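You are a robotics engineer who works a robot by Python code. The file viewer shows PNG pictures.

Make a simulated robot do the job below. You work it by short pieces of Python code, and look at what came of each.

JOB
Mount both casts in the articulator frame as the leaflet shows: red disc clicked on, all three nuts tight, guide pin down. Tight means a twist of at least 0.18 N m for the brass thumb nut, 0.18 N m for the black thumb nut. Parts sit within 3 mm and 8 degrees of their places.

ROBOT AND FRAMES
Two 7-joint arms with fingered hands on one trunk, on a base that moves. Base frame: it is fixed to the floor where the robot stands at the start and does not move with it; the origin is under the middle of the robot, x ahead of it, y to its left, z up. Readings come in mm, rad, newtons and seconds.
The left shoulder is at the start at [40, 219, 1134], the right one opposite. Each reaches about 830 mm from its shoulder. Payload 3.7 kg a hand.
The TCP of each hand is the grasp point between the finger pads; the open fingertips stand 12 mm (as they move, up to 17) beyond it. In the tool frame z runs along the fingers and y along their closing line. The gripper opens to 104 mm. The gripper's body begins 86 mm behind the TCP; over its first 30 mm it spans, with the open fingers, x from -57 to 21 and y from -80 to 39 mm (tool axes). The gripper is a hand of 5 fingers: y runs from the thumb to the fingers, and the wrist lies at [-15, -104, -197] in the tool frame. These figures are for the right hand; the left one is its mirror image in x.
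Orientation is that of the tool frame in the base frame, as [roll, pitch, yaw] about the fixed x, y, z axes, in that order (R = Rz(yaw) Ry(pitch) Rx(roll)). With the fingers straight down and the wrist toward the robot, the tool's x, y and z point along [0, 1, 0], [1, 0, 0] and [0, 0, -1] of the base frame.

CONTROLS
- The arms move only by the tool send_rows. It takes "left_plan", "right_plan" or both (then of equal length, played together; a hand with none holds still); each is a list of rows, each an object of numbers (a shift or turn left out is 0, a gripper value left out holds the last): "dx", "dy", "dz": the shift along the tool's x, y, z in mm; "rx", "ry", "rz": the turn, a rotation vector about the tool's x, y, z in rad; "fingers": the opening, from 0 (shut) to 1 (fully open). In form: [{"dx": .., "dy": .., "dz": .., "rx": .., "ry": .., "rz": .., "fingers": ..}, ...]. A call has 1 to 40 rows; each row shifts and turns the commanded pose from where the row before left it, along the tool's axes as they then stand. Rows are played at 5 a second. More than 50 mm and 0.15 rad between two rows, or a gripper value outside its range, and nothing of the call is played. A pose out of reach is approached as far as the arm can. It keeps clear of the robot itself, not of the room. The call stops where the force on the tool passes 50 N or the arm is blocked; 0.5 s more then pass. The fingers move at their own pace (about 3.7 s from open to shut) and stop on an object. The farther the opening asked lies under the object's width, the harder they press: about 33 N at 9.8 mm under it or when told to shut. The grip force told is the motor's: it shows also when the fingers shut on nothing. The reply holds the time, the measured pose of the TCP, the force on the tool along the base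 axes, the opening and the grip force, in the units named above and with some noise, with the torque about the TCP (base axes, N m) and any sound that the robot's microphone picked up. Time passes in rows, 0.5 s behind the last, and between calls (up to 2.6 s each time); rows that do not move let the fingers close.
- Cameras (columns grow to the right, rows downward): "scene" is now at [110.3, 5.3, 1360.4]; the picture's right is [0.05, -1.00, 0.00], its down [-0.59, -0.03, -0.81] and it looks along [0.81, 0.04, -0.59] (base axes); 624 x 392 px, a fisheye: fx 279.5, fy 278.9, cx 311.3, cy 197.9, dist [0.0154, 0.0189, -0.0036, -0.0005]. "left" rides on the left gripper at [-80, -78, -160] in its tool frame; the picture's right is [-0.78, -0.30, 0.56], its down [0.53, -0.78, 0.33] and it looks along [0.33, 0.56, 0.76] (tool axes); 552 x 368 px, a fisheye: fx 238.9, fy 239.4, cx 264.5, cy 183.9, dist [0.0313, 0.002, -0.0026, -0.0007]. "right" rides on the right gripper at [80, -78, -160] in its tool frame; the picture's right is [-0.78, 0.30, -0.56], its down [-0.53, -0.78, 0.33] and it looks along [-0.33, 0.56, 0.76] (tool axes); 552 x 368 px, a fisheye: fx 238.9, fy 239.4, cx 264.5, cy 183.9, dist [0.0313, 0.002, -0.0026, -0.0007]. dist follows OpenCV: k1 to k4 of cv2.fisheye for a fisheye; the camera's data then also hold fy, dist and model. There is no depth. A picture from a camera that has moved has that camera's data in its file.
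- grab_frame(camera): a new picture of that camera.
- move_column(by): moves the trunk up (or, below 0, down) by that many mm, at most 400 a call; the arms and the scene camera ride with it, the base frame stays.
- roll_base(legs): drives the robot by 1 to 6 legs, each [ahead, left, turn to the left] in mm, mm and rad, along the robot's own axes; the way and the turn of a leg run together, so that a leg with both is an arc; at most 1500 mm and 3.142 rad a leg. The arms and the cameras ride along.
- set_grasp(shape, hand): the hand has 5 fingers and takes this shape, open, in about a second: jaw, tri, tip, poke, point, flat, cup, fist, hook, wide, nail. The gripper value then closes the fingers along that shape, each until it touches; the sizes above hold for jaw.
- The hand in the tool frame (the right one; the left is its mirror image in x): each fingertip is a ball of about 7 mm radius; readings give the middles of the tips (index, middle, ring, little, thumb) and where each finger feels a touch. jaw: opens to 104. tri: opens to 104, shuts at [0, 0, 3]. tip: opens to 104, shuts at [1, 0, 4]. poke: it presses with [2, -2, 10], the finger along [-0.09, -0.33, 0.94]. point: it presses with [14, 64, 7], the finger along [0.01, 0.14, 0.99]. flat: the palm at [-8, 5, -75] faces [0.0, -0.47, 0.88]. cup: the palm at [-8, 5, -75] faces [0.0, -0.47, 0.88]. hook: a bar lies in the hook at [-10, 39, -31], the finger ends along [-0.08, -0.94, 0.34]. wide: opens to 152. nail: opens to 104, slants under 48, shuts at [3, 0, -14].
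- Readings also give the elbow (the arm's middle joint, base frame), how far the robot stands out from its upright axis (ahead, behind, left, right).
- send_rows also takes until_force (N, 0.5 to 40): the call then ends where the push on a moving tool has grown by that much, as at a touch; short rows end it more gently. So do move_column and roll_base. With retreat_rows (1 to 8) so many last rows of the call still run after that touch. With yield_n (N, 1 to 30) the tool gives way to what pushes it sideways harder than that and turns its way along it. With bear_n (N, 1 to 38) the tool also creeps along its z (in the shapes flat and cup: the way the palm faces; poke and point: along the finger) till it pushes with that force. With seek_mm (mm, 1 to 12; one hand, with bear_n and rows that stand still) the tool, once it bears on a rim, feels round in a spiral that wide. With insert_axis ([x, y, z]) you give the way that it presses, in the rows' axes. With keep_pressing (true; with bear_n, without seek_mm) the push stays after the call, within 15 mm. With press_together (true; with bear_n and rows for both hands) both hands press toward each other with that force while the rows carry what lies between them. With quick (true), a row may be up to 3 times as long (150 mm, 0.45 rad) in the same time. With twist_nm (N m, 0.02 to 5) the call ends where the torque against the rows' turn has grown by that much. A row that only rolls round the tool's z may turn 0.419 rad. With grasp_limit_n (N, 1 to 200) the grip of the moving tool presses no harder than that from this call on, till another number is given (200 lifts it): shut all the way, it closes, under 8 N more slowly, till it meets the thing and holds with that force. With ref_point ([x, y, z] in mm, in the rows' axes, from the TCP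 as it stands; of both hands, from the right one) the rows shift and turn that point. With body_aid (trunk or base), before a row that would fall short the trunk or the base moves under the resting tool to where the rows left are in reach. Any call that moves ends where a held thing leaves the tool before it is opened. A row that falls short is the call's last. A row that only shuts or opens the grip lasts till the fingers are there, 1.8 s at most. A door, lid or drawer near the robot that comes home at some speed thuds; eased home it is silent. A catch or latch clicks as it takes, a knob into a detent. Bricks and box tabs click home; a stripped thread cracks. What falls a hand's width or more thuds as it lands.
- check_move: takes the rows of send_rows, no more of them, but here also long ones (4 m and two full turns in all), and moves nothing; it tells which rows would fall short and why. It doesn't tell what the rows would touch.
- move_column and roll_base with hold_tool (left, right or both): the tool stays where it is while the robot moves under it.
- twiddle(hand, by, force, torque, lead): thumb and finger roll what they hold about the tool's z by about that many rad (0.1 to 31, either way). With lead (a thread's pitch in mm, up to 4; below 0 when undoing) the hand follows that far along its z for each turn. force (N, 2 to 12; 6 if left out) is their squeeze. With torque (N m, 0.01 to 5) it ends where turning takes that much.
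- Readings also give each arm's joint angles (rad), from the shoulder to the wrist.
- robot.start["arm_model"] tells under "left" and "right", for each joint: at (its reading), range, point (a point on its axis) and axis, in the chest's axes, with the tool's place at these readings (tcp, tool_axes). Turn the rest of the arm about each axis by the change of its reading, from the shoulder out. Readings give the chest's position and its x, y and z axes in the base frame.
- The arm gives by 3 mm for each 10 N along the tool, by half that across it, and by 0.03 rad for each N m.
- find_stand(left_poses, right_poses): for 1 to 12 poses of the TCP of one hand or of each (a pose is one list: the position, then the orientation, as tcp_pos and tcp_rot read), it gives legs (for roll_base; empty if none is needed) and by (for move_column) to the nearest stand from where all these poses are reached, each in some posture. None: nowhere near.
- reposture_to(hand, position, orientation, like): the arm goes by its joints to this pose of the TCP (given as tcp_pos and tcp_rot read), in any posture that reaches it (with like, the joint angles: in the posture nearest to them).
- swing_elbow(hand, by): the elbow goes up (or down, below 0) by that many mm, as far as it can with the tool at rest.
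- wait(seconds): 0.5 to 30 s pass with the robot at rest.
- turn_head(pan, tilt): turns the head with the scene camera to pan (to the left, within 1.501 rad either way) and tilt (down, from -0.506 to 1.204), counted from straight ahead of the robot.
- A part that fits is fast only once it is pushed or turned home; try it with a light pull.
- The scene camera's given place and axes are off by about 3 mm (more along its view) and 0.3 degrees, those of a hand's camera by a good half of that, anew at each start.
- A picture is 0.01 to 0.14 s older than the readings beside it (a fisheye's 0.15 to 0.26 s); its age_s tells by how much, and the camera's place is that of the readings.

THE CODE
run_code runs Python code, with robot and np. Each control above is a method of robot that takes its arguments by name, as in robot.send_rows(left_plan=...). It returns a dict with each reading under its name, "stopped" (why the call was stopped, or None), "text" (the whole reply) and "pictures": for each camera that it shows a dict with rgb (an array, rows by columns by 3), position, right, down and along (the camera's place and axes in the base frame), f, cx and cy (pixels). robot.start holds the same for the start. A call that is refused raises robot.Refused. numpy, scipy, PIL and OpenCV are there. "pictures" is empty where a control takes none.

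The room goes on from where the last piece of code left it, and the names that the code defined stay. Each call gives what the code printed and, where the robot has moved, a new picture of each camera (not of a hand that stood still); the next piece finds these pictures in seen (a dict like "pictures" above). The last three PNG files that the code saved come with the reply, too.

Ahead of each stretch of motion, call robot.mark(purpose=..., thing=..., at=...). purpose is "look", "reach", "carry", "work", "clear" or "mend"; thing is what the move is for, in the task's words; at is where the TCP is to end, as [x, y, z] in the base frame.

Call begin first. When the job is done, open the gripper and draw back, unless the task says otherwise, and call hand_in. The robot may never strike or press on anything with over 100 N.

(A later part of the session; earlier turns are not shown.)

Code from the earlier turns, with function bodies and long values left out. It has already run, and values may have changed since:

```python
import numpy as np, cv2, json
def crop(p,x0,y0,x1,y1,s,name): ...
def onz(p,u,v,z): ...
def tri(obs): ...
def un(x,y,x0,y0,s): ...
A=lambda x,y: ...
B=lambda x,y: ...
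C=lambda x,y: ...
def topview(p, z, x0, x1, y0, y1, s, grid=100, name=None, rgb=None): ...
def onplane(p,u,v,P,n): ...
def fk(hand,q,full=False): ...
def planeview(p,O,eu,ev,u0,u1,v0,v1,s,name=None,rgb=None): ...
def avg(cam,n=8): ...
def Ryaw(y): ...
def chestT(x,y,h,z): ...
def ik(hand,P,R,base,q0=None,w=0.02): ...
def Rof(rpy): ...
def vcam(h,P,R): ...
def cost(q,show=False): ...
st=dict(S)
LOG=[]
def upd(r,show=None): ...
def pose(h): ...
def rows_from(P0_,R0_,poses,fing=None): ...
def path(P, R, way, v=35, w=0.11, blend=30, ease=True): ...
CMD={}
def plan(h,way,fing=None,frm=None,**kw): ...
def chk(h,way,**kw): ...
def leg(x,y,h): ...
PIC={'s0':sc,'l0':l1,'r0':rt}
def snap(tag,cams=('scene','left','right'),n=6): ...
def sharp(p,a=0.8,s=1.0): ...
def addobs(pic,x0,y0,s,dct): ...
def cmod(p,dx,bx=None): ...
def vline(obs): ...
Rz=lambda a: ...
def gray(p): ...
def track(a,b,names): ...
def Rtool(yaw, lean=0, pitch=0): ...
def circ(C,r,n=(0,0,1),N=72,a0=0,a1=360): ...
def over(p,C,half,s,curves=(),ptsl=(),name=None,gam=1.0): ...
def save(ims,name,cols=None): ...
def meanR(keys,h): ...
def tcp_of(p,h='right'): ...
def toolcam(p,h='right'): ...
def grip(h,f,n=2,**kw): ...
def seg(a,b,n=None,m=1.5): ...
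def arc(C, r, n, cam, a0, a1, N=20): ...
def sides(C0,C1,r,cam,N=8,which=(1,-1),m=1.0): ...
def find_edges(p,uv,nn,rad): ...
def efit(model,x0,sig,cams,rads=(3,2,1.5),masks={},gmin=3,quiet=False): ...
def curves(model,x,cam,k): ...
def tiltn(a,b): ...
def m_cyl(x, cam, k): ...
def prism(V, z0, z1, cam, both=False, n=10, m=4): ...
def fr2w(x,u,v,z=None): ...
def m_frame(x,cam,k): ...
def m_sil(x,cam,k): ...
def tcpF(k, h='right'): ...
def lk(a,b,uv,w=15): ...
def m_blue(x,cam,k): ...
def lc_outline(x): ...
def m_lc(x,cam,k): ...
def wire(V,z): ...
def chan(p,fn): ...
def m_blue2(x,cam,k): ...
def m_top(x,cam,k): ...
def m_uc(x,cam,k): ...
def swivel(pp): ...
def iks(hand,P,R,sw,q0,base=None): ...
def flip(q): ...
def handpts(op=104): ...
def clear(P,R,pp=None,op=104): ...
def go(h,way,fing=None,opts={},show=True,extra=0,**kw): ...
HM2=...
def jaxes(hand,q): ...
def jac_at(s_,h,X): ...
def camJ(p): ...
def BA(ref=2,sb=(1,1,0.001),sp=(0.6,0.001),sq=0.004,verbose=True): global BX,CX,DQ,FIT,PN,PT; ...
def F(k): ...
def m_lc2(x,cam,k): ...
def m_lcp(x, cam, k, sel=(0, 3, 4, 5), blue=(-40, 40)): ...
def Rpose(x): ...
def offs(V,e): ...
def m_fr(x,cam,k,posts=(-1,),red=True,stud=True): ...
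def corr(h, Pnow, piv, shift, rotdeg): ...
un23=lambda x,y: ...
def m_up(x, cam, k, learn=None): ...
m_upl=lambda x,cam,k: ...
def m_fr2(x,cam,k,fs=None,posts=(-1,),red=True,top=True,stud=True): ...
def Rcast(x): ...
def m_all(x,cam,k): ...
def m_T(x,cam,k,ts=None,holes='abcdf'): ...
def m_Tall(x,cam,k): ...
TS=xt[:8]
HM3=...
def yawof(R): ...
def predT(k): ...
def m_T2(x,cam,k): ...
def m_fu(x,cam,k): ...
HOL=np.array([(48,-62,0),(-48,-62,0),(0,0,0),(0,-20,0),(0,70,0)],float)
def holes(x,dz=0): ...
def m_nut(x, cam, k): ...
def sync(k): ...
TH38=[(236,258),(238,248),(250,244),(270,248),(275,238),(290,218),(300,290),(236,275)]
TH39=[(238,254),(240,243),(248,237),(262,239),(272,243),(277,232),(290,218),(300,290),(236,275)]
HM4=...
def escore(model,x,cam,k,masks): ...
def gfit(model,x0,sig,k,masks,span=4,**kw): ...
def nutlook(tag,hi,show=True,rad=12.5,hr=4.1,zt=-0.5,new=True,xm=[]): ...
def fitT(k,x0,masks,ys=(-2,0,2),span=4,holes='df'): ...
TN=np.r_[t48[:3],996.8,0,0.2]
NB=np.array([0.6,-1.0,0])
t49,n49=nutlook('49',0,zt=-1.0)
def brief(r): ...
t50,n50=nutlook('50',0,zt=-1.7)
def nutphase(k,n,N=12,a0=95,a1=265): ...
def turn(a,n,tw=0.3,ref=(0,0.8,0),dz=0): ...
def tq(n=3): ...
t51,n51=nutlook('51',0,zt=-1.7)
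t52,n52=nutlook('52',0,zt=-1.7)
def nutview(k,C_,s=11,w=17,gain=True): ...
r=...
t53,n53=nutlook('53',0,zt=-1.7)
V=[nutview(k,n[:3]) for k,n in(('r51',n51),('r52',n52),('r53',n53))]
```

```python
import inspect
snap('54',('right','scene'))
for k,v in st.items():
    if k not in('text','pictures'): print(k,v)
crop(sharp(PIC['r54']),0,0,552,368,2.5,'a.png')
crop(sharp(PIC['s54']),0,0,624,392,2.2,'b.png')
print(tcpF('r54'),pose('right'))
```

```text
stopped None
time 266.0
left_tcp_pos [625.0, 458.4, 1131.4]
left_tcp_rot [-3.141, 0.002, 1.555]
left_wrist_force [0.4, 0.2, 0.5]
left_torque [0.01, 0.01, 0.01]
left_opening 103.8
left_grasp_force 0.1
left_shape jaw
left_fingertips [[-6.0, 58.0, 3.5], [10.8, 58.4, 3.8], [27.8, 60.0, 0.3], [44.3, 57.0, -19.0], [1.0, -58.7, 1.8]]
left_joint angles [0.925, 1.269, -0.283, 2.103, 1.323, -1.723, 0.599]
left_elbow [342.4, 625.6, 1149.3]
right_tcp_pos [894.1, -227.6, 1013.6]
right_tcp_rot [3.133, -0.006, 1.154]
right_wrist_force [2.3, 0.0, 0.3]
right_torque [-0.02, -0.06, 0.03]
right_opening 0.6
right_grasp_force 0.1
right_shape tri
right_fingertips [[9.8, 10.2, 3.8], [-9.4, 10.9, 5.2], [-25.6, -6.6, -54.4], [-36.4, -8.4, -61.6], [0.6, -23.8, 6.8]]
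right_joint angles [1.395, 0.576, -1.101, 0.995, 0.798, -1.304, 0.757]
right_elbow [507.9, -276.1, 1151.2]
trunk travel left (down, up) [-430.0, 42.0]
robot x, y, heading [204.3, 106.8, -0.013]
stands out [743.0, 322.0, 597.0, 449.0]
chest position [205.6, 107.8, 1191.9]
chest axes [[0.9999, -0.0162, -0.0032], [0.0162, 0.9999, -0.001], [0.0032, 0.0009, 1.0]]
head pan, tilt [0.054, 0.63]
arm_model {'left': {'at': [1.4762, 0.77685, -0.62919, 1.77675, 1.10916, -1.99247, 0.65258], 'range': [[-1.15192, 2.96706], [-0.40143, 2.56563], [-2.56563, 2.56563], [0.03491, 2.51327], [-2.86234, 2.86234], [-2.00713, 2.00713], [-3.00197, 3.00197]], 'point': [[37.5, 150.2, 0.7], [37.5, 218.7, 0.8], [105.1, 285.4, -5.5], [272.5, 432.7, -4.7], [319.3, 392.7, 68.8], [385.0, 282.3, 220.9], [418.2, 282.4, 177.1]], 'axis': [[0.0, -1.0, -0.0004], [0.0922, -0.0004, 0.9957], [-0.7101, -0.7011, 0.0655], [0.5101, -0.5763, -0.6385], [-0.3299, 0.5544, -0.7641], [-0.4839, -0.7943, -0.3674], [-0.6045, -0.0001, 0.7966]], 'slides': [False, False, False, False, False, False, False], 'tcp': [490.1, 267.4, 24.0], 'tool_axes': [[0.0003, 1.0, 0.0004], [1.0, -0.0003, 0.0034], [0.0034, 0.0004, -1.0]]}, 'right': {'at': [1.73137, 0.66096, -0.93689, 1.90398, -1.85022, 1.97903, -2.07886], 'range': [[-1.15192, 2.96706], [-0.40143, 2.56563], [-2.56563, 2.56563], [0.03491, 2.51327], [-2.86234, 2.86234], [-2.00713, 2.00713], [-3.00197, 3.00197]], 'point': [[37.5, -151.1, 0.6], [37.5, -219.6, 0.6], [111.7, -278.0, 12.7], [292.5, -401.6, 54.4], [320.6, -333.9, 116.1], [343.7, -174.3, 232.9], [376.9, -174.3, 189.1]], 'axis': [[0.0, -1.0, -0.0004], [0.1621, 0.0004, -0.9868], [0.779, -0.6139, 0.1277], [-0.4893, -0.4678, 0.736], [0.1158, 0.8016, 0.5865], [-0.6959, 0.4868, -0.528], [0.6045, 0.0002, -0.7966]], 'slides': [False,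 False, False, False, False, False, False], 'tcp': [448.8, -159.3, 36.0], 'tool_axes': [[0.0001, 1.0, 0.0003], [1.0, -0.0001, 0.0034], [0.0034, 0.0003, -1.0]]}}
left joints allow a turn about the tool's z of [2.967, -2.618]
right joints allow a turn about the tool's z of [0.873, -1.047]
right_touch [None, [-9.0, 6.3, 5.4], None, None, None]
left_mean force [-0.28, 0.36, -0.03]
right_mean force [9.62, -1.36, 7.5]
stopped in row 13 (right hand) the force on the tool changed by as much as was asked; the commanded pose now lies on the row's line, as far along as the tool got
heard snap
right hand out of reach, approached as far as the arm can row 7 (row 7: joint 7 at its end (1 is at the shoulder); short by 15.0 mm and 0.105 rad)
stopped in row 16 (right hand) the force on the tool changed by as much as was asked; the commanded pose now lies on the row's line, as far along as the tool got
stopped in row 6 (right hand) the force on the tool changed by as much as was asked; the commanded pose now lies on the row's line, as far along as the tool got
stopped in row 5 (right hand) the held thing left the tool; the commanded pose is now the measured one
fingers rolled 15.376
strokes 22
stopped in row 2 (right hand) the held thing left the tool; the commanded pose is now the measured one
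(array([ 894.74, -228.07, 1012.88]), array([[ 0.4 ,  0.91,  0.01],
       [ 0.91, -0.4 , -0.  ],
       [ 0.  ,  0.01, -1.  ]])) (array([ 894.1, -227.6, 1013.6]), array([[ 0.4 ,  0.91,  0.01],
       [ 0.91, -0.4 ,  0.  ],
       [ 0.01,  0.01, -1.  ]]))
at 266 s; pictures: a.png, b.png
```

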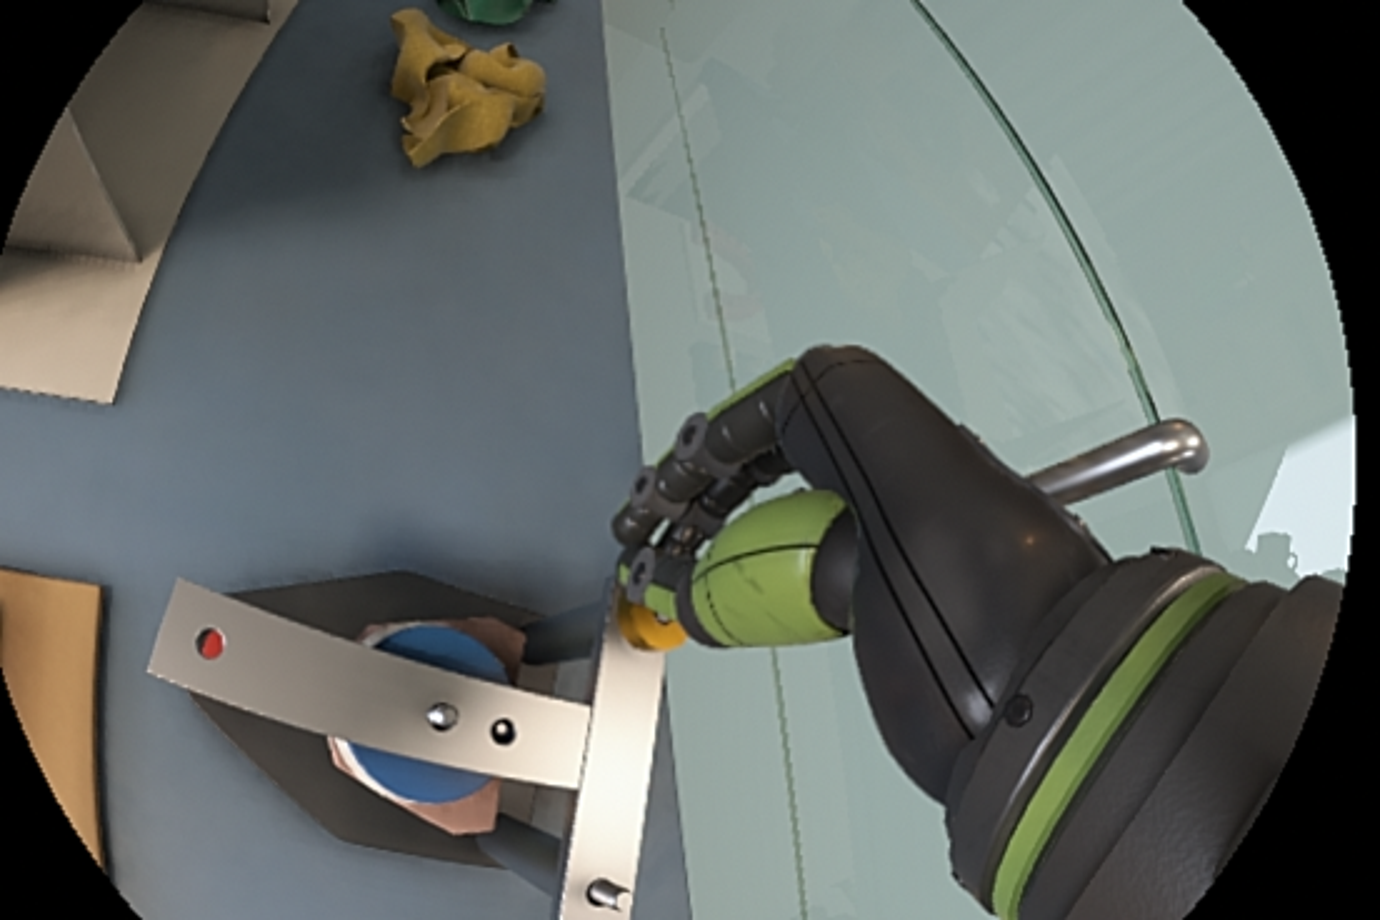

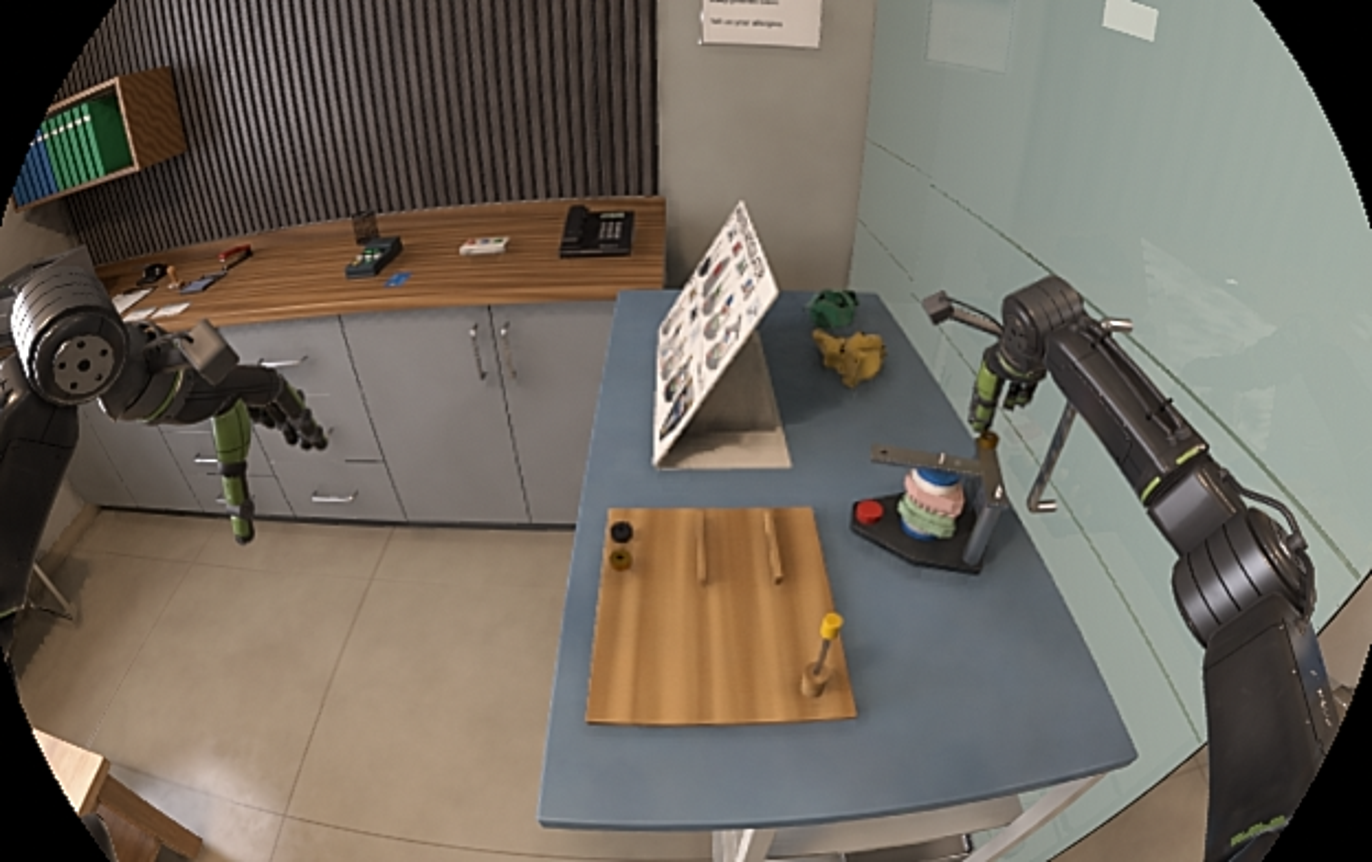

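```python
print(HM2,HM3,HM4,TH38,TH39)
k='r54'
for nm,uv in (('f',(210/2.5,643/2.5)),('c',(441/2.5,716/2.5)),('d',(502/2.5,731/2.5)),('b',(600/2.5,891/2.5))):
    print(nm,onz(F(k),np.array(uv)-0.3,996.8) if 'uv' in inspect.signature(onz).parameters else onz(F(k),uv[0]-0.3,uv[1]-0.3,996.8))
```

```text
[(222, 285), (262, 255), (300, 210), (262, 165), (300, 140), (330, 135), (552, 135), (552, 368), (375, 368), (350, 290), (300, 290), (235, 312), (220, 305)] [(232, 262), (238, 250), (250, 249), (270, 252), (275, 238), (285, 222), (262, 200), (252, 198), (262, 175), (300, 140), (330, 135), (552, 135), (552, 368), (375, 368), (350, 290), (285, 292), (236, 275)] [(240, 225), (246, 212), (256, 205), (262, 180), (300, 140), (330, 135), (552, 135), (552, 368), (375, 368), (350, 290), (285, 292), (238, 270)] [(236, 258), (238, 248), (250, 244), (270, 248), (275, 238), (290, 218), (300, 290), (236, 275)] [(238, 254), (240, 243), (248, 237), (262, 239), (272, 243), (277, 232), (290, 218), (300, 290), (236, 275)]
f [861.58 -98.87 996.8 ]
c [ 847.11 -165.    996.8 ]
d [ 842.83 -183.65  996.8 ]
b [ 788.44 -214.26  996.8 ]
at 266 s; pictures: none, as the robot has not moved
```

```python
t=fitT('r54',np.array([847,-165.5,-12,996.8,0,0.2]),[HM4])
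print(t,holes(t))
save([over(F(k),np.r_[840,-165,1000],110,4,curves(m_T,t,F(k),0),gam=0.8),over(F(k),holes(t)[0]+[0,0,12],35,12.5,[circ(holes(t)[0]+[0,0,14.8],12.5)],gam=0.7)],'a.png')
P,R=tcpF(k);print(R.T@(holes(t)[0]-P))
```

```text
[ 846.87 -166.42  -12.31  990.9     0.21    0.27] [[ 880.56 -237.22  991.11]
 [ 786.76 -216.76  991.36]
 [ 846.87 -166.42  990.9 ]
 [ 842.61 -185.96  991.  ]
 [ 861.79  -98.03  990.52]]
[-14.16  -9.4   21.68]
at 266 s; pictures: a.png
```

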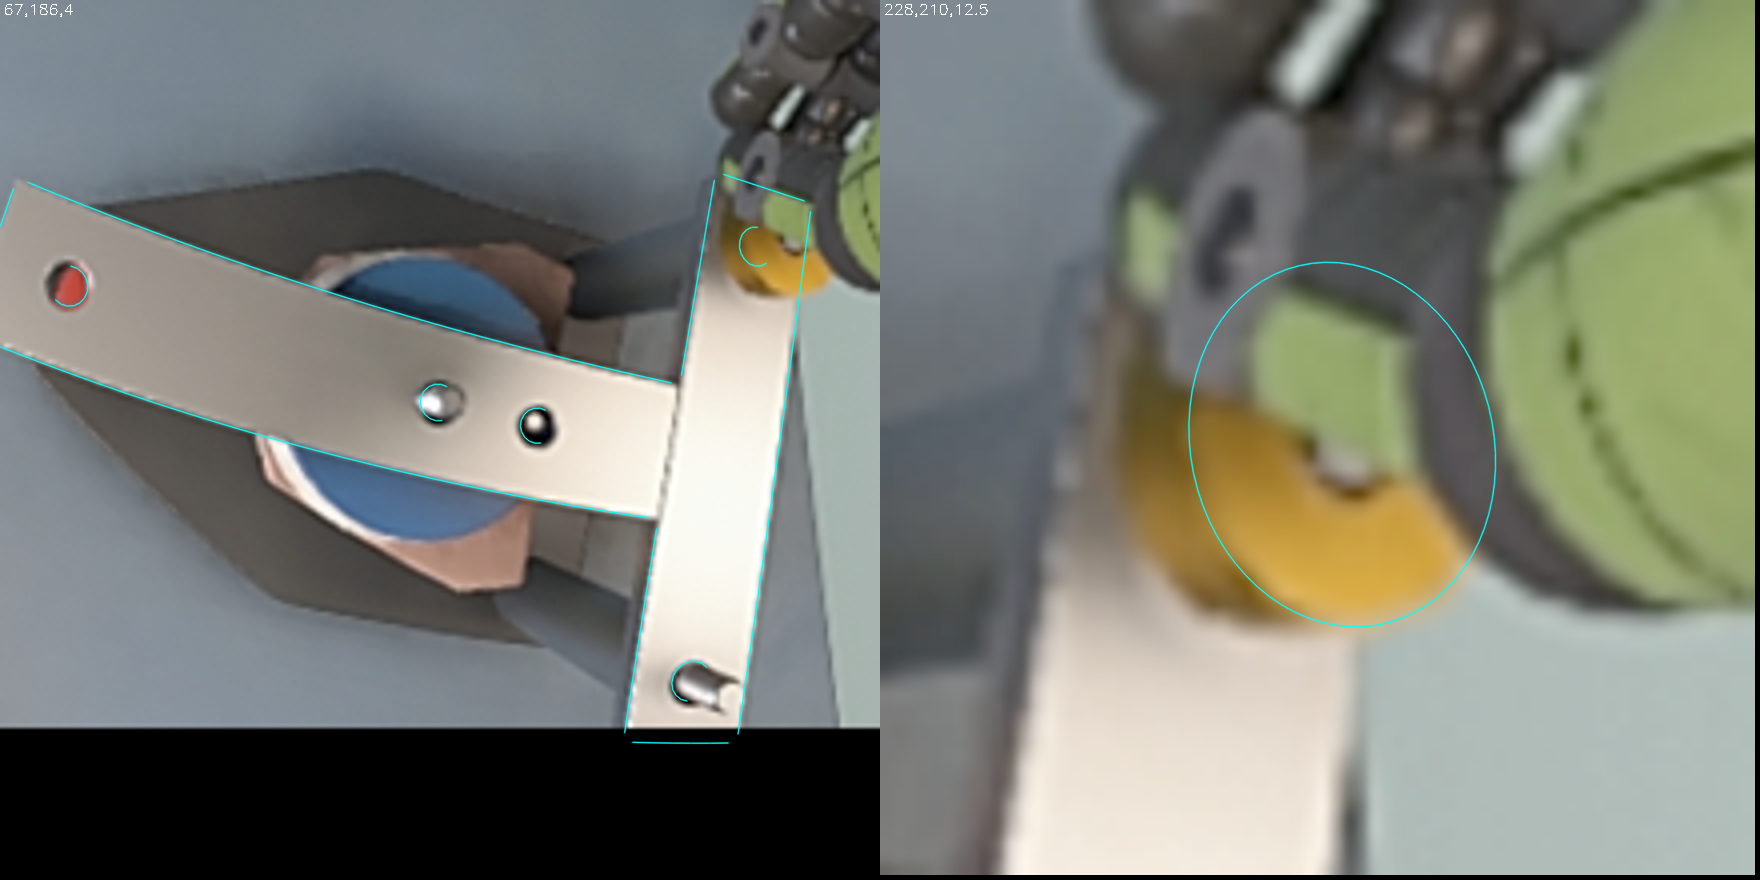

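```python
print([k for k in PIC][-24:])
for k in [k for k in PIC if k[0]=='r'][-8:]:
    x0=TN if k not in('r53','r54') else np.array([847,-165.5,-12,996.8,0,0.2])
    t=fitT(k,x0,[HM4]);m=lambda x,c_,k:m_T(x,c_,k,holes='df')
    print(k,t,escore(m,t,F(k),k,[HM4]),tcpF(k)[0],F(k)['position'],PIC[k]['position'])
print(TS,HOL)
```

```text
['r34', 'r35', 'r36', 's36', 'r37', 'r38', 'r39', 'r40', 'r41', 'r42', 'r43', 'r44', 'r45', 'r46', 'r47', 'r48', 's48', 'r49', 'r50', 'r51', 'r52', 'r53', 'r54', 's54']
r47 [ 845.61 -159.34   -4.93  998.34    0.15    0.14] 1989.1393 [ 884.29 -204.11 1010.86] [ 797.47 -133.09 1171.83] [ 798.9  -133.08 1172.3 ]
r48 [ 850.99 -161.81   -5.19  995.64    0.05    0.12] 3848.5188 [ 881.67 -200.22 1038.27] [ 794.61 -128.89 1198.98] [ 796.   -128.9  1199.45]
r49 [ 850.93 -161.15   -5.14  996.2     0.09    0.12] 4474.259 [ 892.56 -229.2  1010.77] [ 801.33 -163.2  1171.43] [ 802.8 -163.1 1171.9]
r50 [ 851.46 -161.65   -5.14  996.78    0.11    0.05] 4360.3105 [ 892.41 -228.93 1010.53] [ 800.93 -163.1  1171.13] [ 802.4 -163.  1171.6]
r51 [ 851.29 -161.58   -5.42  996.22    0.12    0.07] 4609.336 [ 891.91 -225.92 1010.14] [ 822.36 -137.35 1170.8 ] [ 823.7 -137.7 1171.3]
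r52 [ 851.85 -161.57   -5.72  996.67    0.15    0.39] 4815.897 [ 892.52 -225.   1010.31] [ 845.34 -122.64 1170.9 ] [ 846.5 -123.3 1171.4]
r53 [ 846.87 -166.4   -12.28  990.89    0.19    0.28] 4504.85 [ 894.74 -228.07 1012.88] [ 853.5  -122.76 1173.2 ] [ 854.6 -123.5 1173.7]
r54 [ 846.87 -166.42  -12.31  990.9     0.21    0.27] 4517.003 [ 894.74 -228.07 1012.88] [ 853.5  -122.76 1173.2 ] [ 854.6 -123.5 1173.7]
[ 61.9  -75.05 -48.79  14.23  85.12   8.     4.45   3.45] [[ 48. -62.   0.]
 [-48. -62.   0.]
 [  0.   0.   0.]
 [  0. -20.   0.]
 [  0.  70.   0.]]
at 266 s; pictures: none, as the robot has not moved
```

```python
def top(k,z,x0,x1,y0,y1,s):
    cam=F(k);return planeview(cam,np.array([0,0,z],float),np.array([0,-1.,0]),np.array([1.,0,0]),-y1,-y0,x0,x1,s,rgb=cam['rgbf'].astype(np.float32)).clip(0,255).astype(np.uint8)
a=top('r52',884,700,1300,-350,150,1.5);b=top('r54',884,700,1300,-350,150,1.5)
c=np.stack([a.mean(2),b.mean(2),b.mean(2)],2).astype(np.uint8)
save([a,c],'a.png')
t54=fitT('r54',np.array([847,-165.5,-12,996.8,0,0.2]),[HM4])
save([over(F('s48'),np.r_[840,-165,950],50,9,curves(m_T,TN,F('s48'),0)[:8],gam=0.8),over(F('s54'),np.r_[840,-165,950],50,9,curves(m_T,t54,F('s54'),0)[:8],gam=0.8)],'b.png')
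```

```text
at 266 s; pictures: a.png, b.png
```

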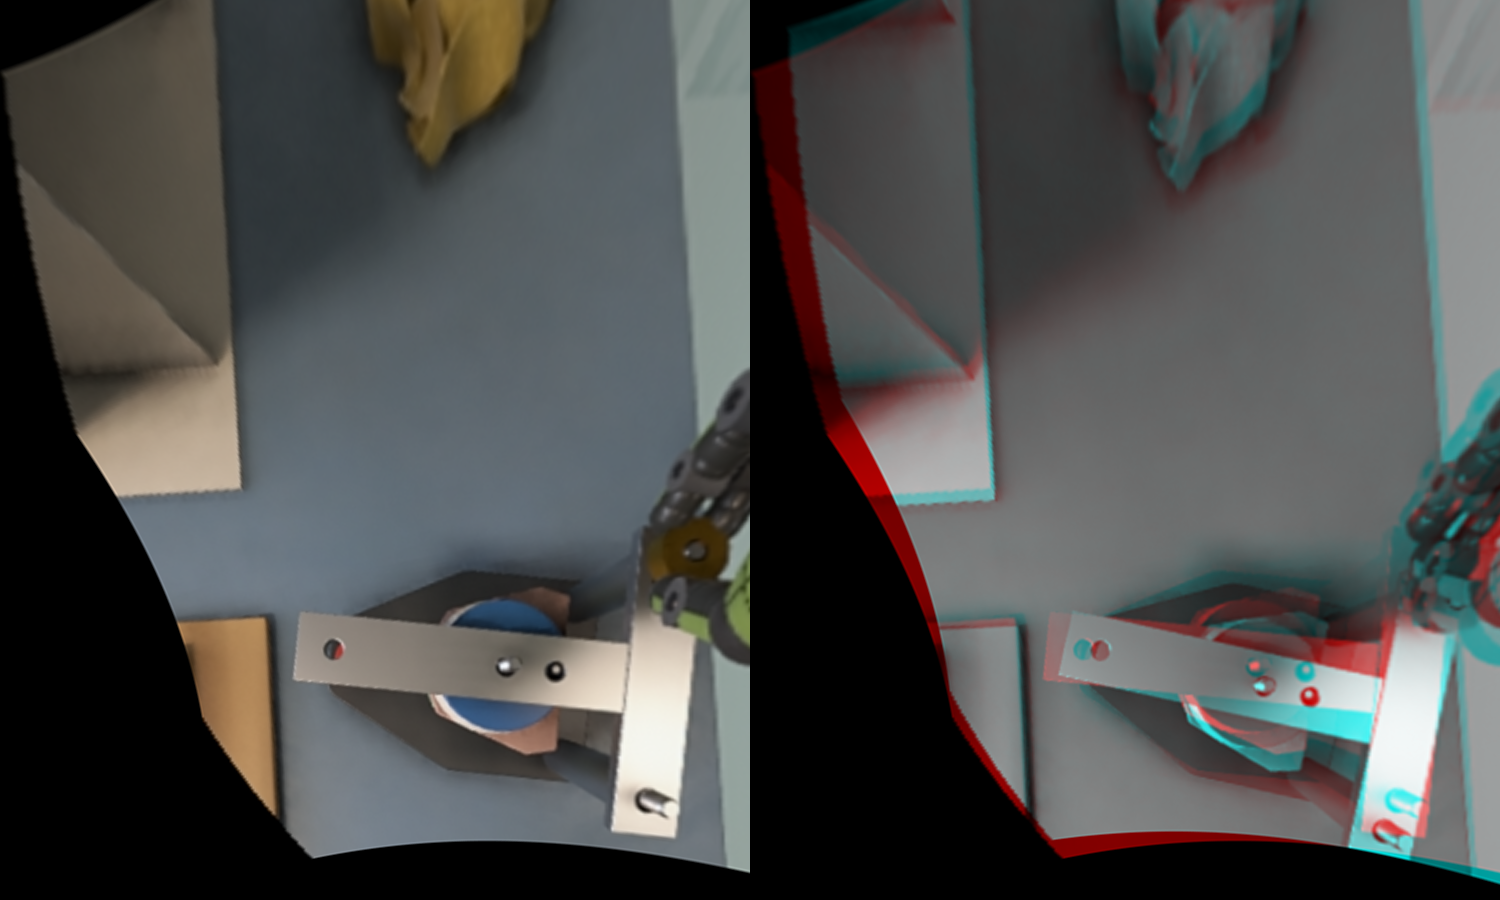

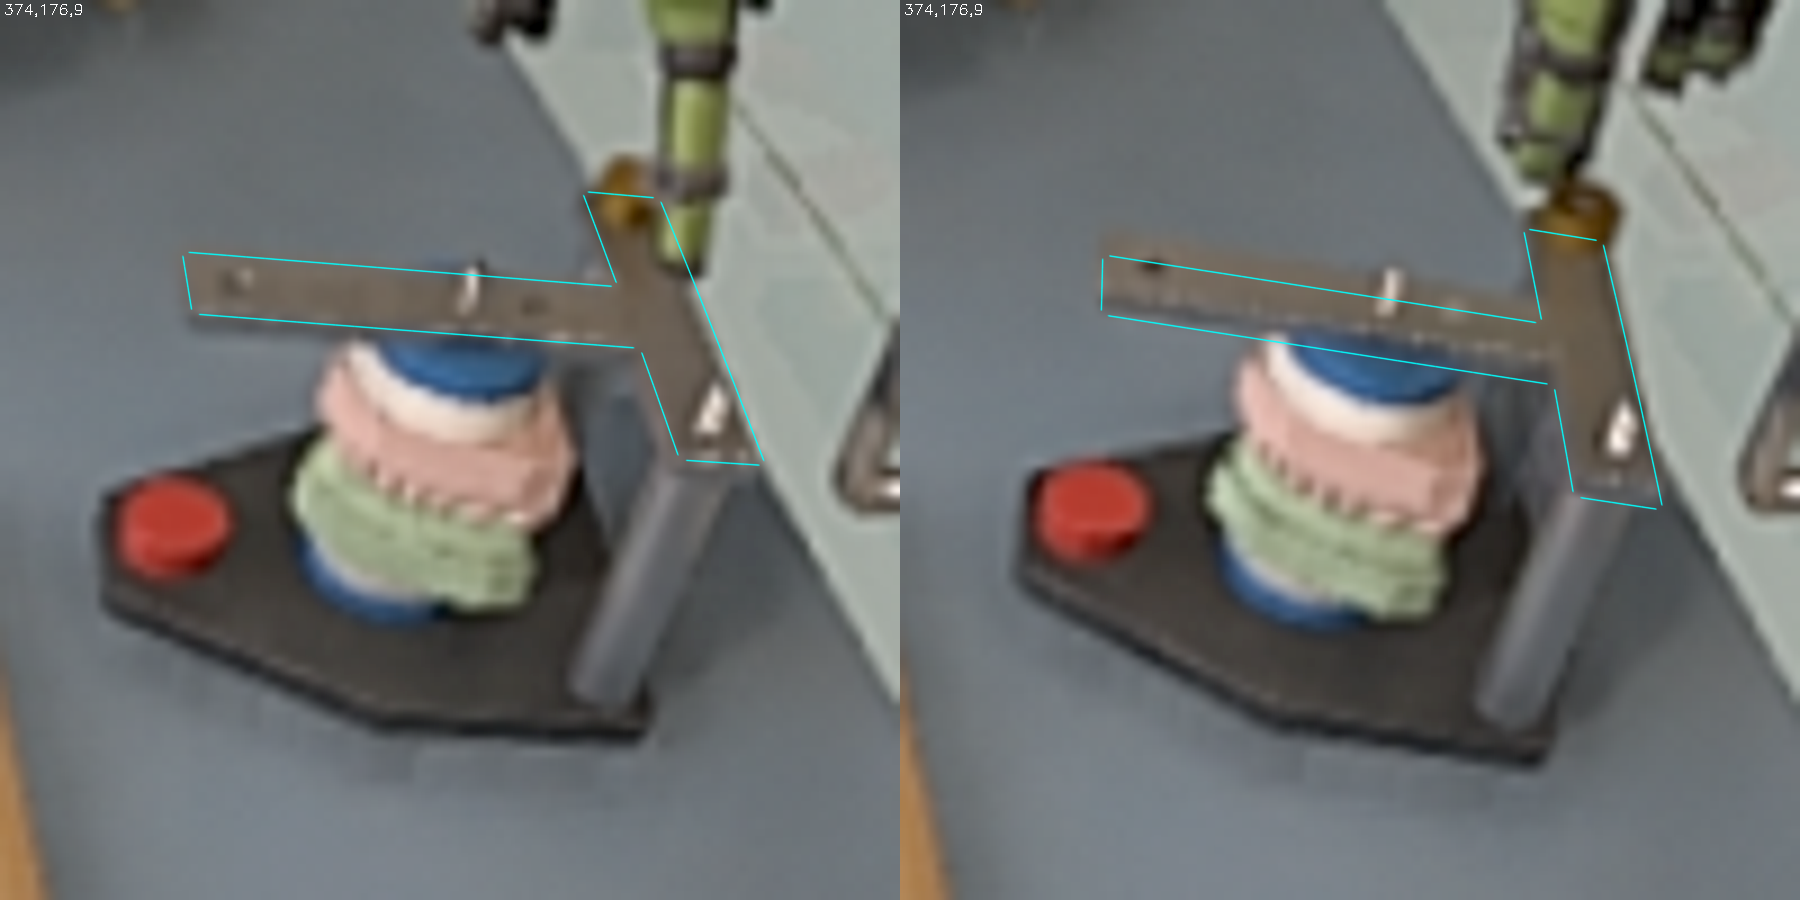

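```python
print(len(LOG),type(LOG[-1]))
for r in LOG[-60:]:
    t_=r['text'] if isinstance(r,dict) else r
    L=t_.split('\n')
    tm=[l for l in L if l.startswith('time')]
    if tm and float(re.findall(r'[\d.]+',tm[0])[0])<150: continue
    print(' | '.join(l.replace('right_','') for l in L if not l.startswith(('left','trunk','robot x','stands','chest','head pan','right joints','right_joint','right_elbow'))))
    print()
```

```text
92 <class 'dict'>
Traceback (most recent call last):
  File "code90", line 7, in <module>
    if tm and float(re.findall(r'[\d.]+',tm[0])[0])<150: continue
                    ^^
NameError: name 're' is not defined. Did you forget to import 're'?
at 266 s; pictures: none, as the robot has not moved
```

```python
import re
for r in LOG[-60:]:
    if r['time']<170: continue
    L=r['text'].split('\n')
    print(' | '.join(l.replace('right_','') for l in L if not l.startswith(('left','trunk','robot x','stands','chest','head pan','right joints','right_joint','right_elbow'))))
    print()
```

```text
-3.0, 3.3]]

time: 247.0 | tcp_pos: [881.8, -199.2, 1039.5] | tcp_rot: [-3.141, 0.0, 1.674] | wrist_force: [-0.3, 0.5, 0.9] | torque: [0.02, -0.01, 0.02] | opening: 91.0 | grasp_force: 0.1 | shape: tri | fingertips: [[10.1, 55.8, 3.3], [-9.0, 52.4, 3.4], [-24.7, -5.5, -58.3], [-37.1, -6.4, -63.6], [-2.9, -56.5, 2.4]]

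time: 247.6 | tcp_pos: [881.8, -199.2, 1039.5] | tcp_rot: [-3.141, 0.0, 1.674] | wrist_force: [-0.8, -0.3, 1.1] | mean force: [-0.41, -0.04, -0.29] | torque: [0.0, 0.01, -0.01] | opening: 94.5 | grasp_force: 0.1 | shape: tri | fingertips: [[10.1, 55.8, 3.3], [-9.1, 58.8, 4.0], [-24.4, -6.7, -55.1], [-36.2, -8.3, -62.3], [-0.6, -58.7, 0.6]]

time: 251.6 | tcp_pos: [892.9, -229.6, 1010.7] | tcp_rot: [-3.141, 0.0, 1.741] | wrist_force: [-0.2, -0.1, 0.7] | mean force: [-0.03, 0.21, -0.05] | torque: [0.01, -0.01, 0.02] | opening: 34.4 | grasp_force: 0.0 | shape: tri | fingertips: [[8.1, 25.3, 4.2], [-8.6, 25.1, 3.3], [-24.4, -6.7, -55.1], [-37.1, -7.7, -62.3], [-0.2, -24.5, 2.7]]

time: 253.6 | tcp_pos: [891.6, -226.8, 1010.5] | tcp_rot: [3.141, -0.002, 1.741] | wrist_force: [-0.6, 2.0, -0.2] | mean force: [0.49, 0.68, -0.01] | torque: [0.0, -0.02, -0.01] | opening: 18.1 | grasp_force: 13.2 | shape: tri | fingertips: [[8.6, 15.2, 3.2], [-8.9, 16.0, 2.6], [-23.7, -6.9, -62.1], [-36.2, -7.2, -68.4], [-0.1, -17.4, 3.7]] | touch: [[6.7, 10.6, 3.8], [-7.7, 10.8, 2.9], -, -, [0.4, -10.9, 3.2]]

time: 254.1 | tcp_pos: [891.7, -227.1, 1010.4] | tcp_rot: [-3.141, 0.0, 1.741] | wrist_force: [-0.5, 0.6, -0.5] | mean force: [-0.1, 1.22, 0.14] | torque: [0.02, 0.0, -0.03] | opening: 18.7 | grasp_force: 13.5 | shape: tri | fingertips: [[8.8, 14.5, 4.0], [-9.2, 15.5, 2.5], [-25.0, -5.6, -64.8], [-36.8, -6.1, -69.9], [-0.1, -17.4, 3.7]] | touch: [[7.4, 11.1, 4.3], [-7.5, 11.3, 3.5], -, -, [0.2, -12.0, 2.8]]

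time: 255.6 | tcp_pos: [892.0, -226.5, 1010.5] | tcp_rot: [3.134, -0.005, 1.592] | wrist_force: [2.4, 2.8, 0.1] | mean force: [2.55, 2.02, 0.18] | torque: [-0.02, -0.03, 0.11] | opening: 17.8 | grasp_force: 17.3 | shape: tri | fingertips: [[7.7, 13.8, 4.5], [-9.6, 16.3, 4.5], [-24.6, -3.9, -66.3], [-36.5, -4.9, -71.2], [-0.8, -16.5, 3.0]] | touch: [[5.5, 10.5, 3.7], [-8.2, 12.1, 3.1], -, -, [-1.7, -10.9, 3.1]]

time: 256.6 | tcp_pos: [892.2, -226.1, 1009.9] | tcp_rot: [3.139, -0.005, 1.449] | wrist_force: [2.6, 3.9, 0.6] | mean force: [2.88, 2.96, -0.05] | torque: [-0.03, -0.03, 0.17] | opening: 17.8 | grasp_force: 18.3 | shape: tri | fingertips: [[7.8, 14.1, 2.7], [-9.0, 16.9, 3.9], [-24.6, -3.9, -66.3], [-36.5, -4.9, -71.2], [-0.9, -16.1, 1.7]] | touch: [[5.9, 10.5, 3.2], [-9.3, 13.2, 3.9], -, -, [-1.7, -11.1, 2.9]]

time: 257.1 | tcp_pos: [892.2, -226.1, 1009.9] | tcp_rot: [3.139, -0.004, 1.449] | wrist_force: [3.1, 2.8, 0.1] | mean force: [2.52, 3.17, -0.23] | torque: [-0.01, -0.06, 0.16] | opening: 17.8 | grasp_force: 18.6 | shape: tri | fingertips: [[7.8, 14.1, 2.7], [-9.0, 16.9, 3.9], [-24.6, -3.9, -66.3], [-36.5, -4.9, -71.2], [-0.9, -16.1, 1.7]] | touch: [[5.4, 10.1, 2.6], [-8.5, 13.1, 4.1], -, -, [-2.1, -10.8, 1.4]]

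time: 257.6 | tcp_pos: [892.2, -226.1, 1009.9] | tcp_rot: [3.139, -0.004, 1.449] | wrist_force: [2.7, 3.3, 0.0] | mean force: [2.24, 2.48, -0.31] | torque: [0.0, -0.02, 0.13] | opening: 17.8 | grasp_force: 18.1 | shape: tri | fingertips: [[7.8, 14.1, 2.7], [-9.0, 16.9, 3.9], [-24.6, -3.9, -66.3], [-36.5, -4.9, -71.2], [-0.9, -16.1, 1.7]] | touch: [[5.0, 9.5, 2.5], [-9.6, 13.0, 4.5], -, -, [-1.6, -11.1, 1.8]]

time: 258.5 | tcp_pos: [892.5, -225.8, 1009.6] | tcp_rot: [3.14, -0.004, 1.449] | wrist_force: [-1.0, 3.3, -0.1] | mean force: [0.17, 3.4, 0.11] | torque: [0.03, 0.02, 0.18] | opening: 16.0 | grasp_force: 28.1 | shape: tri | fingertips: [[7.4, 12.6, 2.9], [-9.3, 15.5, 3.8], [-24.6, -3.9, -66.3], [-36.5, -4.9, -71.2], [0.1, -15.3, 2.4]] | touch: [[5.6, 10.7, 2.7], [-8.9, 12.1, 4.1], -, -, [-0.8, -10.5, 2.4]]

time: 259.4 | tcp_pos: [891.6, -225.8, 1009.5] | tcp_rot: [-3.141, -0.003, 1.374] | wrist_force: [1.5, 3.5, 0.6] | mean force: [0.69, 2.93, 0.38] | torque: [-0.01, -0.05, 0.19] | opening: 15.7 | grasp_force: 27.8 | shape: tri | fingertips: [[7.4, 12.6, 2.9], [-9.5, 16.9, 4.5], [-24.6, -3.9, -66.3], [-36.5, -4.9, -71.2], [-1.0, -15.2, 2.1]] | touch: [[5.1, 9.9, 3.1], [-9.4, 13.3, 4.3], -, -, [-0.1, -10.9, 2.0]]

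time: 260.3 | tcp_pos: [891.5, -225.8, 1009.5] | tcp_rot: [3.138, -0.006, 1.294] | wrist_force: [1.9, 4.9, -0.9] | mean force: [1.07, 3.89, 0.1] | torque: [0.03, 0.01, 0.19] | opening: 15.7 | grasp_force: 27.8 | shape: tri | fingertips: [[7.4, 12.6, 2.9], [-10.6, 17.6, 4.2], [-24.6, -3.9, -66.3], [-36.5, -4.9, -71.2], [-1.0, -15.2, 2.1]] | touch: [[4.6, 10.2, 2.0], [-7.3, 14.3, 4.2], -, -, [-1.1, -10.2, 2.6]]

time: 261.2 | tcp_pos: [891.3, -226.0, 1009.5] | tcp_rot: [3.138, -0.006, 1.214] | wrist_force: [0.6, 3.0, -0.3] | mean force: [1.17, 4.34, -0.5] | torque: [0.01, 0.0, 0.19] | opening: 15.6 | grasp_force: 27.8 | shape: tri | fingertips: [[8.0, 12.3, 3.3], [-10.6, 17.6, 4.2], [-24.6, -3.9, -66.3], [-36.5, -4.9, -71.2], [-3.2, -15.3, 3.2]] | touch: [[4.2, 9.9, 2.7], [-6.9, 13.3, 4.3], -, -, [-1.8, -9.9, 2.4]]

time: 261.7 | tcp_pos: [891.3, -226.0, 1009.5] | tcp_rot: [3.139, -0.005, 1.215] | wrist_force: [1.8, 5.2, 0.9] | mean force: [1.05, 3.41, -0.21] | torque: [-0.02, -0.03, 0.22] | opening: 15.6 | grasp_force: 27.9 | shape: tri | fingertips: [[8.0, 12.3, 3.3], [-10.6, 17.6, 4.2], [-24.6, -3.9, -66.3], [-36.5, -4.9, -71.2], [-3.2, -15.3, 3.2]] | touch: [[5.0, 10.5, 2.9], [-7.8, 13.3, 4.1], -, -, [-2.1, -10.1, 1.3]]

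time: 262.2 | tcp_pos: [891.3, -226.0, 1009.5] | tcp_rot: [3.139, -0.005, 1.215] | wrist_force: [2.0, 4.3, -0.4] | mean force: [1.5, 3.69, -0.25] | torque: [-0.01, -0.05, 0.17] | opening: 15.6 | grasp_force: 27.9 | shape: tri | fingertips: [[8.0, 12.3, 3.3], [-10.6, 17.6, 4.2], [-24.6, -3.9, -66.3], [-36.5, -4.9, -71.2], [-3.2, -15.3, 3.2]] | touch: [[4.7, 9.7, 2.3], [-9.0, 13.7, 3.8], -, -, [-1.4, -9.9, 2.3]]

time: 263.3 | tcp_pos: [891.4, -224.9, 1008.7] | tcp_rot: [3.139, -0.008, 1.213] | wrist_force: [-0.6, 6.3, 0.0] | mean force: [0.33, 1.57, 0.09] | torque: [0.03, -0.01, 0.15] | opening: 13.7 | grasp_force: 30.2 | shape: tri | fingertips: [[11.1, 4.9, 0.2], [-2.5, 17.3, 3.3], [-24.6, -3.9, -66.3], [-36.5, -4.9, -71.2], [-1.5, -13.7, 2.3]] | touch: [[7.4, 5.5, 0.2], [-3.3, 14.8, 4.0], -, -, [-1.0, -10.0, 2.1]]

time: 264.5 | tcp_pos: [894.5, -230.6, 1012.7] | tcp_rot: [3.135, -0.004, 1.155] | wrist_force: [4.7, -2.9, -0.8] | torque: [0.03, -0.03, 0.03] | opening: 4.1 | grasp_force: 0.1 | shape: tri | fingertips: [[9.8, 5.4, 2.8], [-9.6, 10.2, 4.6], [-24.9, -5.6, -57.7], [-36.2, -8.0, -65.2], [0.8, 10.6, -6.1]] | touch: [-, [-7.5, 9.8, 2.6], -, -, -] | stopped in row 2 (right hand): the held thing left the tool; the commanded pose is now the measured one

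time: 265.0 | tcp_pos: [896.1, -228.4, 1014.4] | tcp_rot: [3.128, -0.005, 1.155] | wrist_force: [7.1, -2.3, 4.1] | mean force: [4.9, -1.88, 0.69] | torque: [-0.02, -0.03, 0.04] | opening: 7.4 | grasp_force: 0.1 | shape: tri | fingertips: [[11.1, 10.7, 4.8], [-9.0, 10.2, 4.1], [-24.6, -7.0, -56.7], [-36.4, -8.4, -61.6], [0.1, 1.0, -2.4]] | touch: [-, [-9.7, 4.4, 4.6], -, -, [-5.3, 0.7, 2.8]]

time: 265.5 | tcp_pos: [895.9, -228.9, 1016.7] | tcp_rot: [3.128, -0.009, 1.154] | wrist_force: [10.3, -2.7, 7.8] | mean force: [8.97, -1.79, 5.99] | torque: [-0.04, -0.05, 0.04] | opening: 3.4 | grasp_force: 0.0 | shape: tri | fingertips: [[10.0, 9.9, 5.2], [-7.9, 8.9, 4.4], [-25.6, -6.6, -54.4], [-36.4, -8.4, -61.6], [1.6, 0.6, -0.3]] | touch: [-, -, -, -, [-4.4, -2.0, 7.2]]

time: 266.0 | tcp_pos: [894.1, -227.6, 1013.6] | tcp_rot: [3.133, -0.006, 1.154] | wrist_force: [2.3, 0.0, 0.3] | mean force: [9.62, -1.36, 7.5] | torque: [-0.02, -0.06, 0.03] | opening: 0.6 | grasp_force: 0.1 | shape: tri | fingertips: [[9.8, 10.2, 3.8], [-9.4, 10.9, 5.2], [-25.6, -6.6, -54.4], [-36.4, -8.4, -61.6], [0.6, -23.8, 6.8]] | touch: [-, [-9.0, 6.3, 5.4], -, -, -]
at 266 s; pictures: none, as the robot has not moved
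```

```python
for r in LOG[-60:]:
    if r['time']<150 or r['time']>247: continue
    L=r['text'].split('\n')
    s=' | '.join(l.replace('right_','') for l in L if not l.startswith(('left','trunk','robot x','stands','chest','head pan','right joints','right_joint','right_elbow','right_fingertips')))
    ft=r['right_fingertips'];print(s,'tips',ft[0],ft[4])
    print()
```

```text
time: 168.6 | tcp_pos: [886.5, -209.2, 1013.5] | tcp_rot: [-3.141, 0.001, 1.62] | wrist_force: [0.4, -0.5, -1.2] | torque: [-0.01, -0.03, 0.03] | opening: 27.4 | grasp_force: 0.1 | shape: tip | fingers rolled: 6.353 | strokes: 10 tips [4.6, 19.5, 3.4] [-6.1, -20.2, 3.0]

time: 169.1 | tcp_pos: [886.5, -209.2, 1013.6] | tcp_rot: [-3.141, 0.001, 1.62] | wrist_force: [0.2, 0.0, 0.2] | mean force: [-0.1, -0.05, -0.22] | torque: [0.0, 0.0, -0.02] | opening: 29.6 | grasp_force: 0.1 | shape: tip tips [0.0, 21.2, 3.6] [0.5, -22.0, 3.1]

time: 234.5 | tcp_pos: [881.2, -213.2, 1007.6] | tcp_rot: [3.137, -0.003, 0.581] | wrist_force: [-4.9, -3.5, 4.3] | mean force: [-4.43, -2.87, 4.01] | torque: [0.02, 0.04, 0.07] | opening: 24.4 | grasp_force: 0.1 | shape: tip | touch: [[3.0, 12.9, 3.6], -, -, -, [-1.9, -14.6, 6.4]] | fingers rolled: 15.376 | strokes: 22 tips [0.4, 18.8, 3.2] [-5.3, -14.2, 1.0]

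time: 235.0 | tcp_pos: [879.1, -213.0, 1008.2] | tcp_rot: [-3.141, 0.004, 0.582] | wrist_force: [-3.9, -1.5, 2.5] | mean force: [-4.42, -2.86, 3.05] | torque: [0.02, 0.07, -0.02] | opening: 26.8 | grasp_force: 0.0 | shape: tip | touch: [[4.1, 13.8, 3.2], -, -, -, [1.4, -13.9, 7.6]] tips [-0.2, 18.1, 3.6] [2.2, -16.8, 2.1]

time: 236.7 | tcp_pos: [881.1, -213.0, 1010.9] | tcp_rot: [3.136, 0.001, 0.583] | wrist_force: [-0.1, -0.4, 0.4] | mean force: [0.41, -0.05, -0.08] | torque: [0.0, 0.0, -0.03] | opening: 41.6 | grasp_force: 0.0 | shape: tip tips [0.0, 28.0, 3.9] [-0.5, -29.4, 2.4]

time: 239.6 | tcp_pos: [885.2, -210.5, 1011.0] | tcp_rot: [-3.141, -0.003, 1.827] | wrist_force: [-0.2, 0.3, 0.6] | mean force: [-0.01, -0.22, -0.29] | torque: [0.0, 0.02, 0.0] | opening: 41.6 | grasp_force: 0.0 | shape: tip tips [0.0, 28.0, 3.9] [-0.5, -29.4, 2.4]

time: 241.9 | tcp_pos: [885.0, -207.7, 1010.9] | tcp_rot: [3.14, -0.004, 1.831] | wrist_force: [-0.6, 6.2, -0.4] | mean force: [0.15, 2.52, 0.21] | torque: [0.01, -0.04, 0.05] | opening: 18.1 | grasp_force: 26.3 | shape: tip | touch: [[-0.7, 12.3, 4.0], -, -, -, [0.5, -11.2, 1.6]] tips [1.4, 14.6, 4.8] [1.0, -16.1, 1.9]

time: 243.5 | tcp_pos: [883.7, -205.2, 1012.1] | tcp_rot: [-3.141, -0.002, 1.676] | wrist_force: [-3.1, 3.9, -0.4] | torque: [-0.03, 0.02, 0.02] | opening: 0.2 | grasp_force: 32.7 | shape: tip | stopped in row 5 (right hand): the held thing left the tool; the commanded pose is now the measured one tips [3.1, 0.5, 3.0] [1.8, -5.5, 3.3]

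time: 244.0 | tcp_pos: [884.7, -202.7, 1011.8] | tcp_rot: [-3.139, -0.002, 1.677] | wrist_force: [-6.0, 8.0, -1.4] | mean force: [-4.2, 5.67, -0.62] | torque: [0.05, 0.01, -0.06] | opening: 0.2 | grasp_force: 33.5 | shape: tip tips [2.0, -2.5, 1.7] [-4.2, -3.8, 2.3]

time: 246.1 | tcp_pos: [881.8, -198.8, 1039.5] | tcp_rot: [-3.141, 0.0, 1.674] | wrist_force: [0.8, 1.1, -0.5] | torque: [0.0, -0.02, 0.02] | opening: 0.2 | grasp_force: 2.4 | shape: tip tips [6.2, 1.7, 0.3] [-4.9, -3.0, 3.3]

time: 247.0 | tcp_pos: [881.8, -199.2, 1039.5] | tcp_rot: [-3.141, 0.0, 1.674] | wrist_force: [-0.3, 0.5, 0.9] | torque: [0.02, -0.01, 0.02] | opening: 91.0 | grasp_force: 0.1 | shape: tri tips [10.1, 55.8, 3.3] [-2.9, -56.5, 2.4]
at 266 s; pictures: none, as the robot has not moved
```

```python
import linecache
P,R=pose('right');CMD['right']=(np.array([894.5,-229.5,1013.0]),R)
TN=np.array([848,-165.5,-12.3,996.8,0,0.2]);H=holes(TN)[0];Rw=Rtool(12)
Pw=H+NB+[0,0,33]-Rw@[0.2,2.4,0]
robot.mark(purpose='mend',thing='brass thumb nut',at=[float(x) for x in Pw])
r=go('right',[((897,-226,1020),R),((895,-227,1032),Rtool(-20)),(Pw,Rw)],fing=0.36,v=5,w=0.1,blend=4,extra=3,show=False);brief(r)
snap('55',('right','scene'));k='r55'
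t55=fitT(k,TN,[HM4]);print(t55,holes(t55));TN=np.r_[t55[:3],996.8,0,0.2]
save([over(F(k),np.r_[840,-165,1000],110,4,curves(m_T,t55,F(k),0),gam=0.8),over(F(k),holes(t55)[0]+[0,0,12],35,12.5,[circ(holes(t55)[0]+NB+[0,0,14.8],12.5)],gam=0.7)],'a.png')
```

```text
12 rows; err [-1.28  1.8  -0.15] [ 0.24  0.26 -0.13] stopped: None
t 269.2 P [ 878.7 -236.2 1029.9] yaw 11.9 F [0.08, -0.37, 0.26] Tq [-0.01, 0.01, -0.01] open 36.6 grip 0.2 
   tips [8.6, 25.0, 3.5] [-8.6, 25.9, 3.7] [-0.4, -25.6, 3.2] touch [] 
[ 850.42 -166.47  -12.44  996.85    0.04    0.05] [[ 883.93 -237.35  996.9 ]
 [ 790.18 -216.67  996.94]
 [ 850.42 -166.47  996.85]
 [ 846.11 -186.    996.88]
 [ 865.5   -98.11  996.78]]
at 269 s; pictures: scene, right, a.png
```

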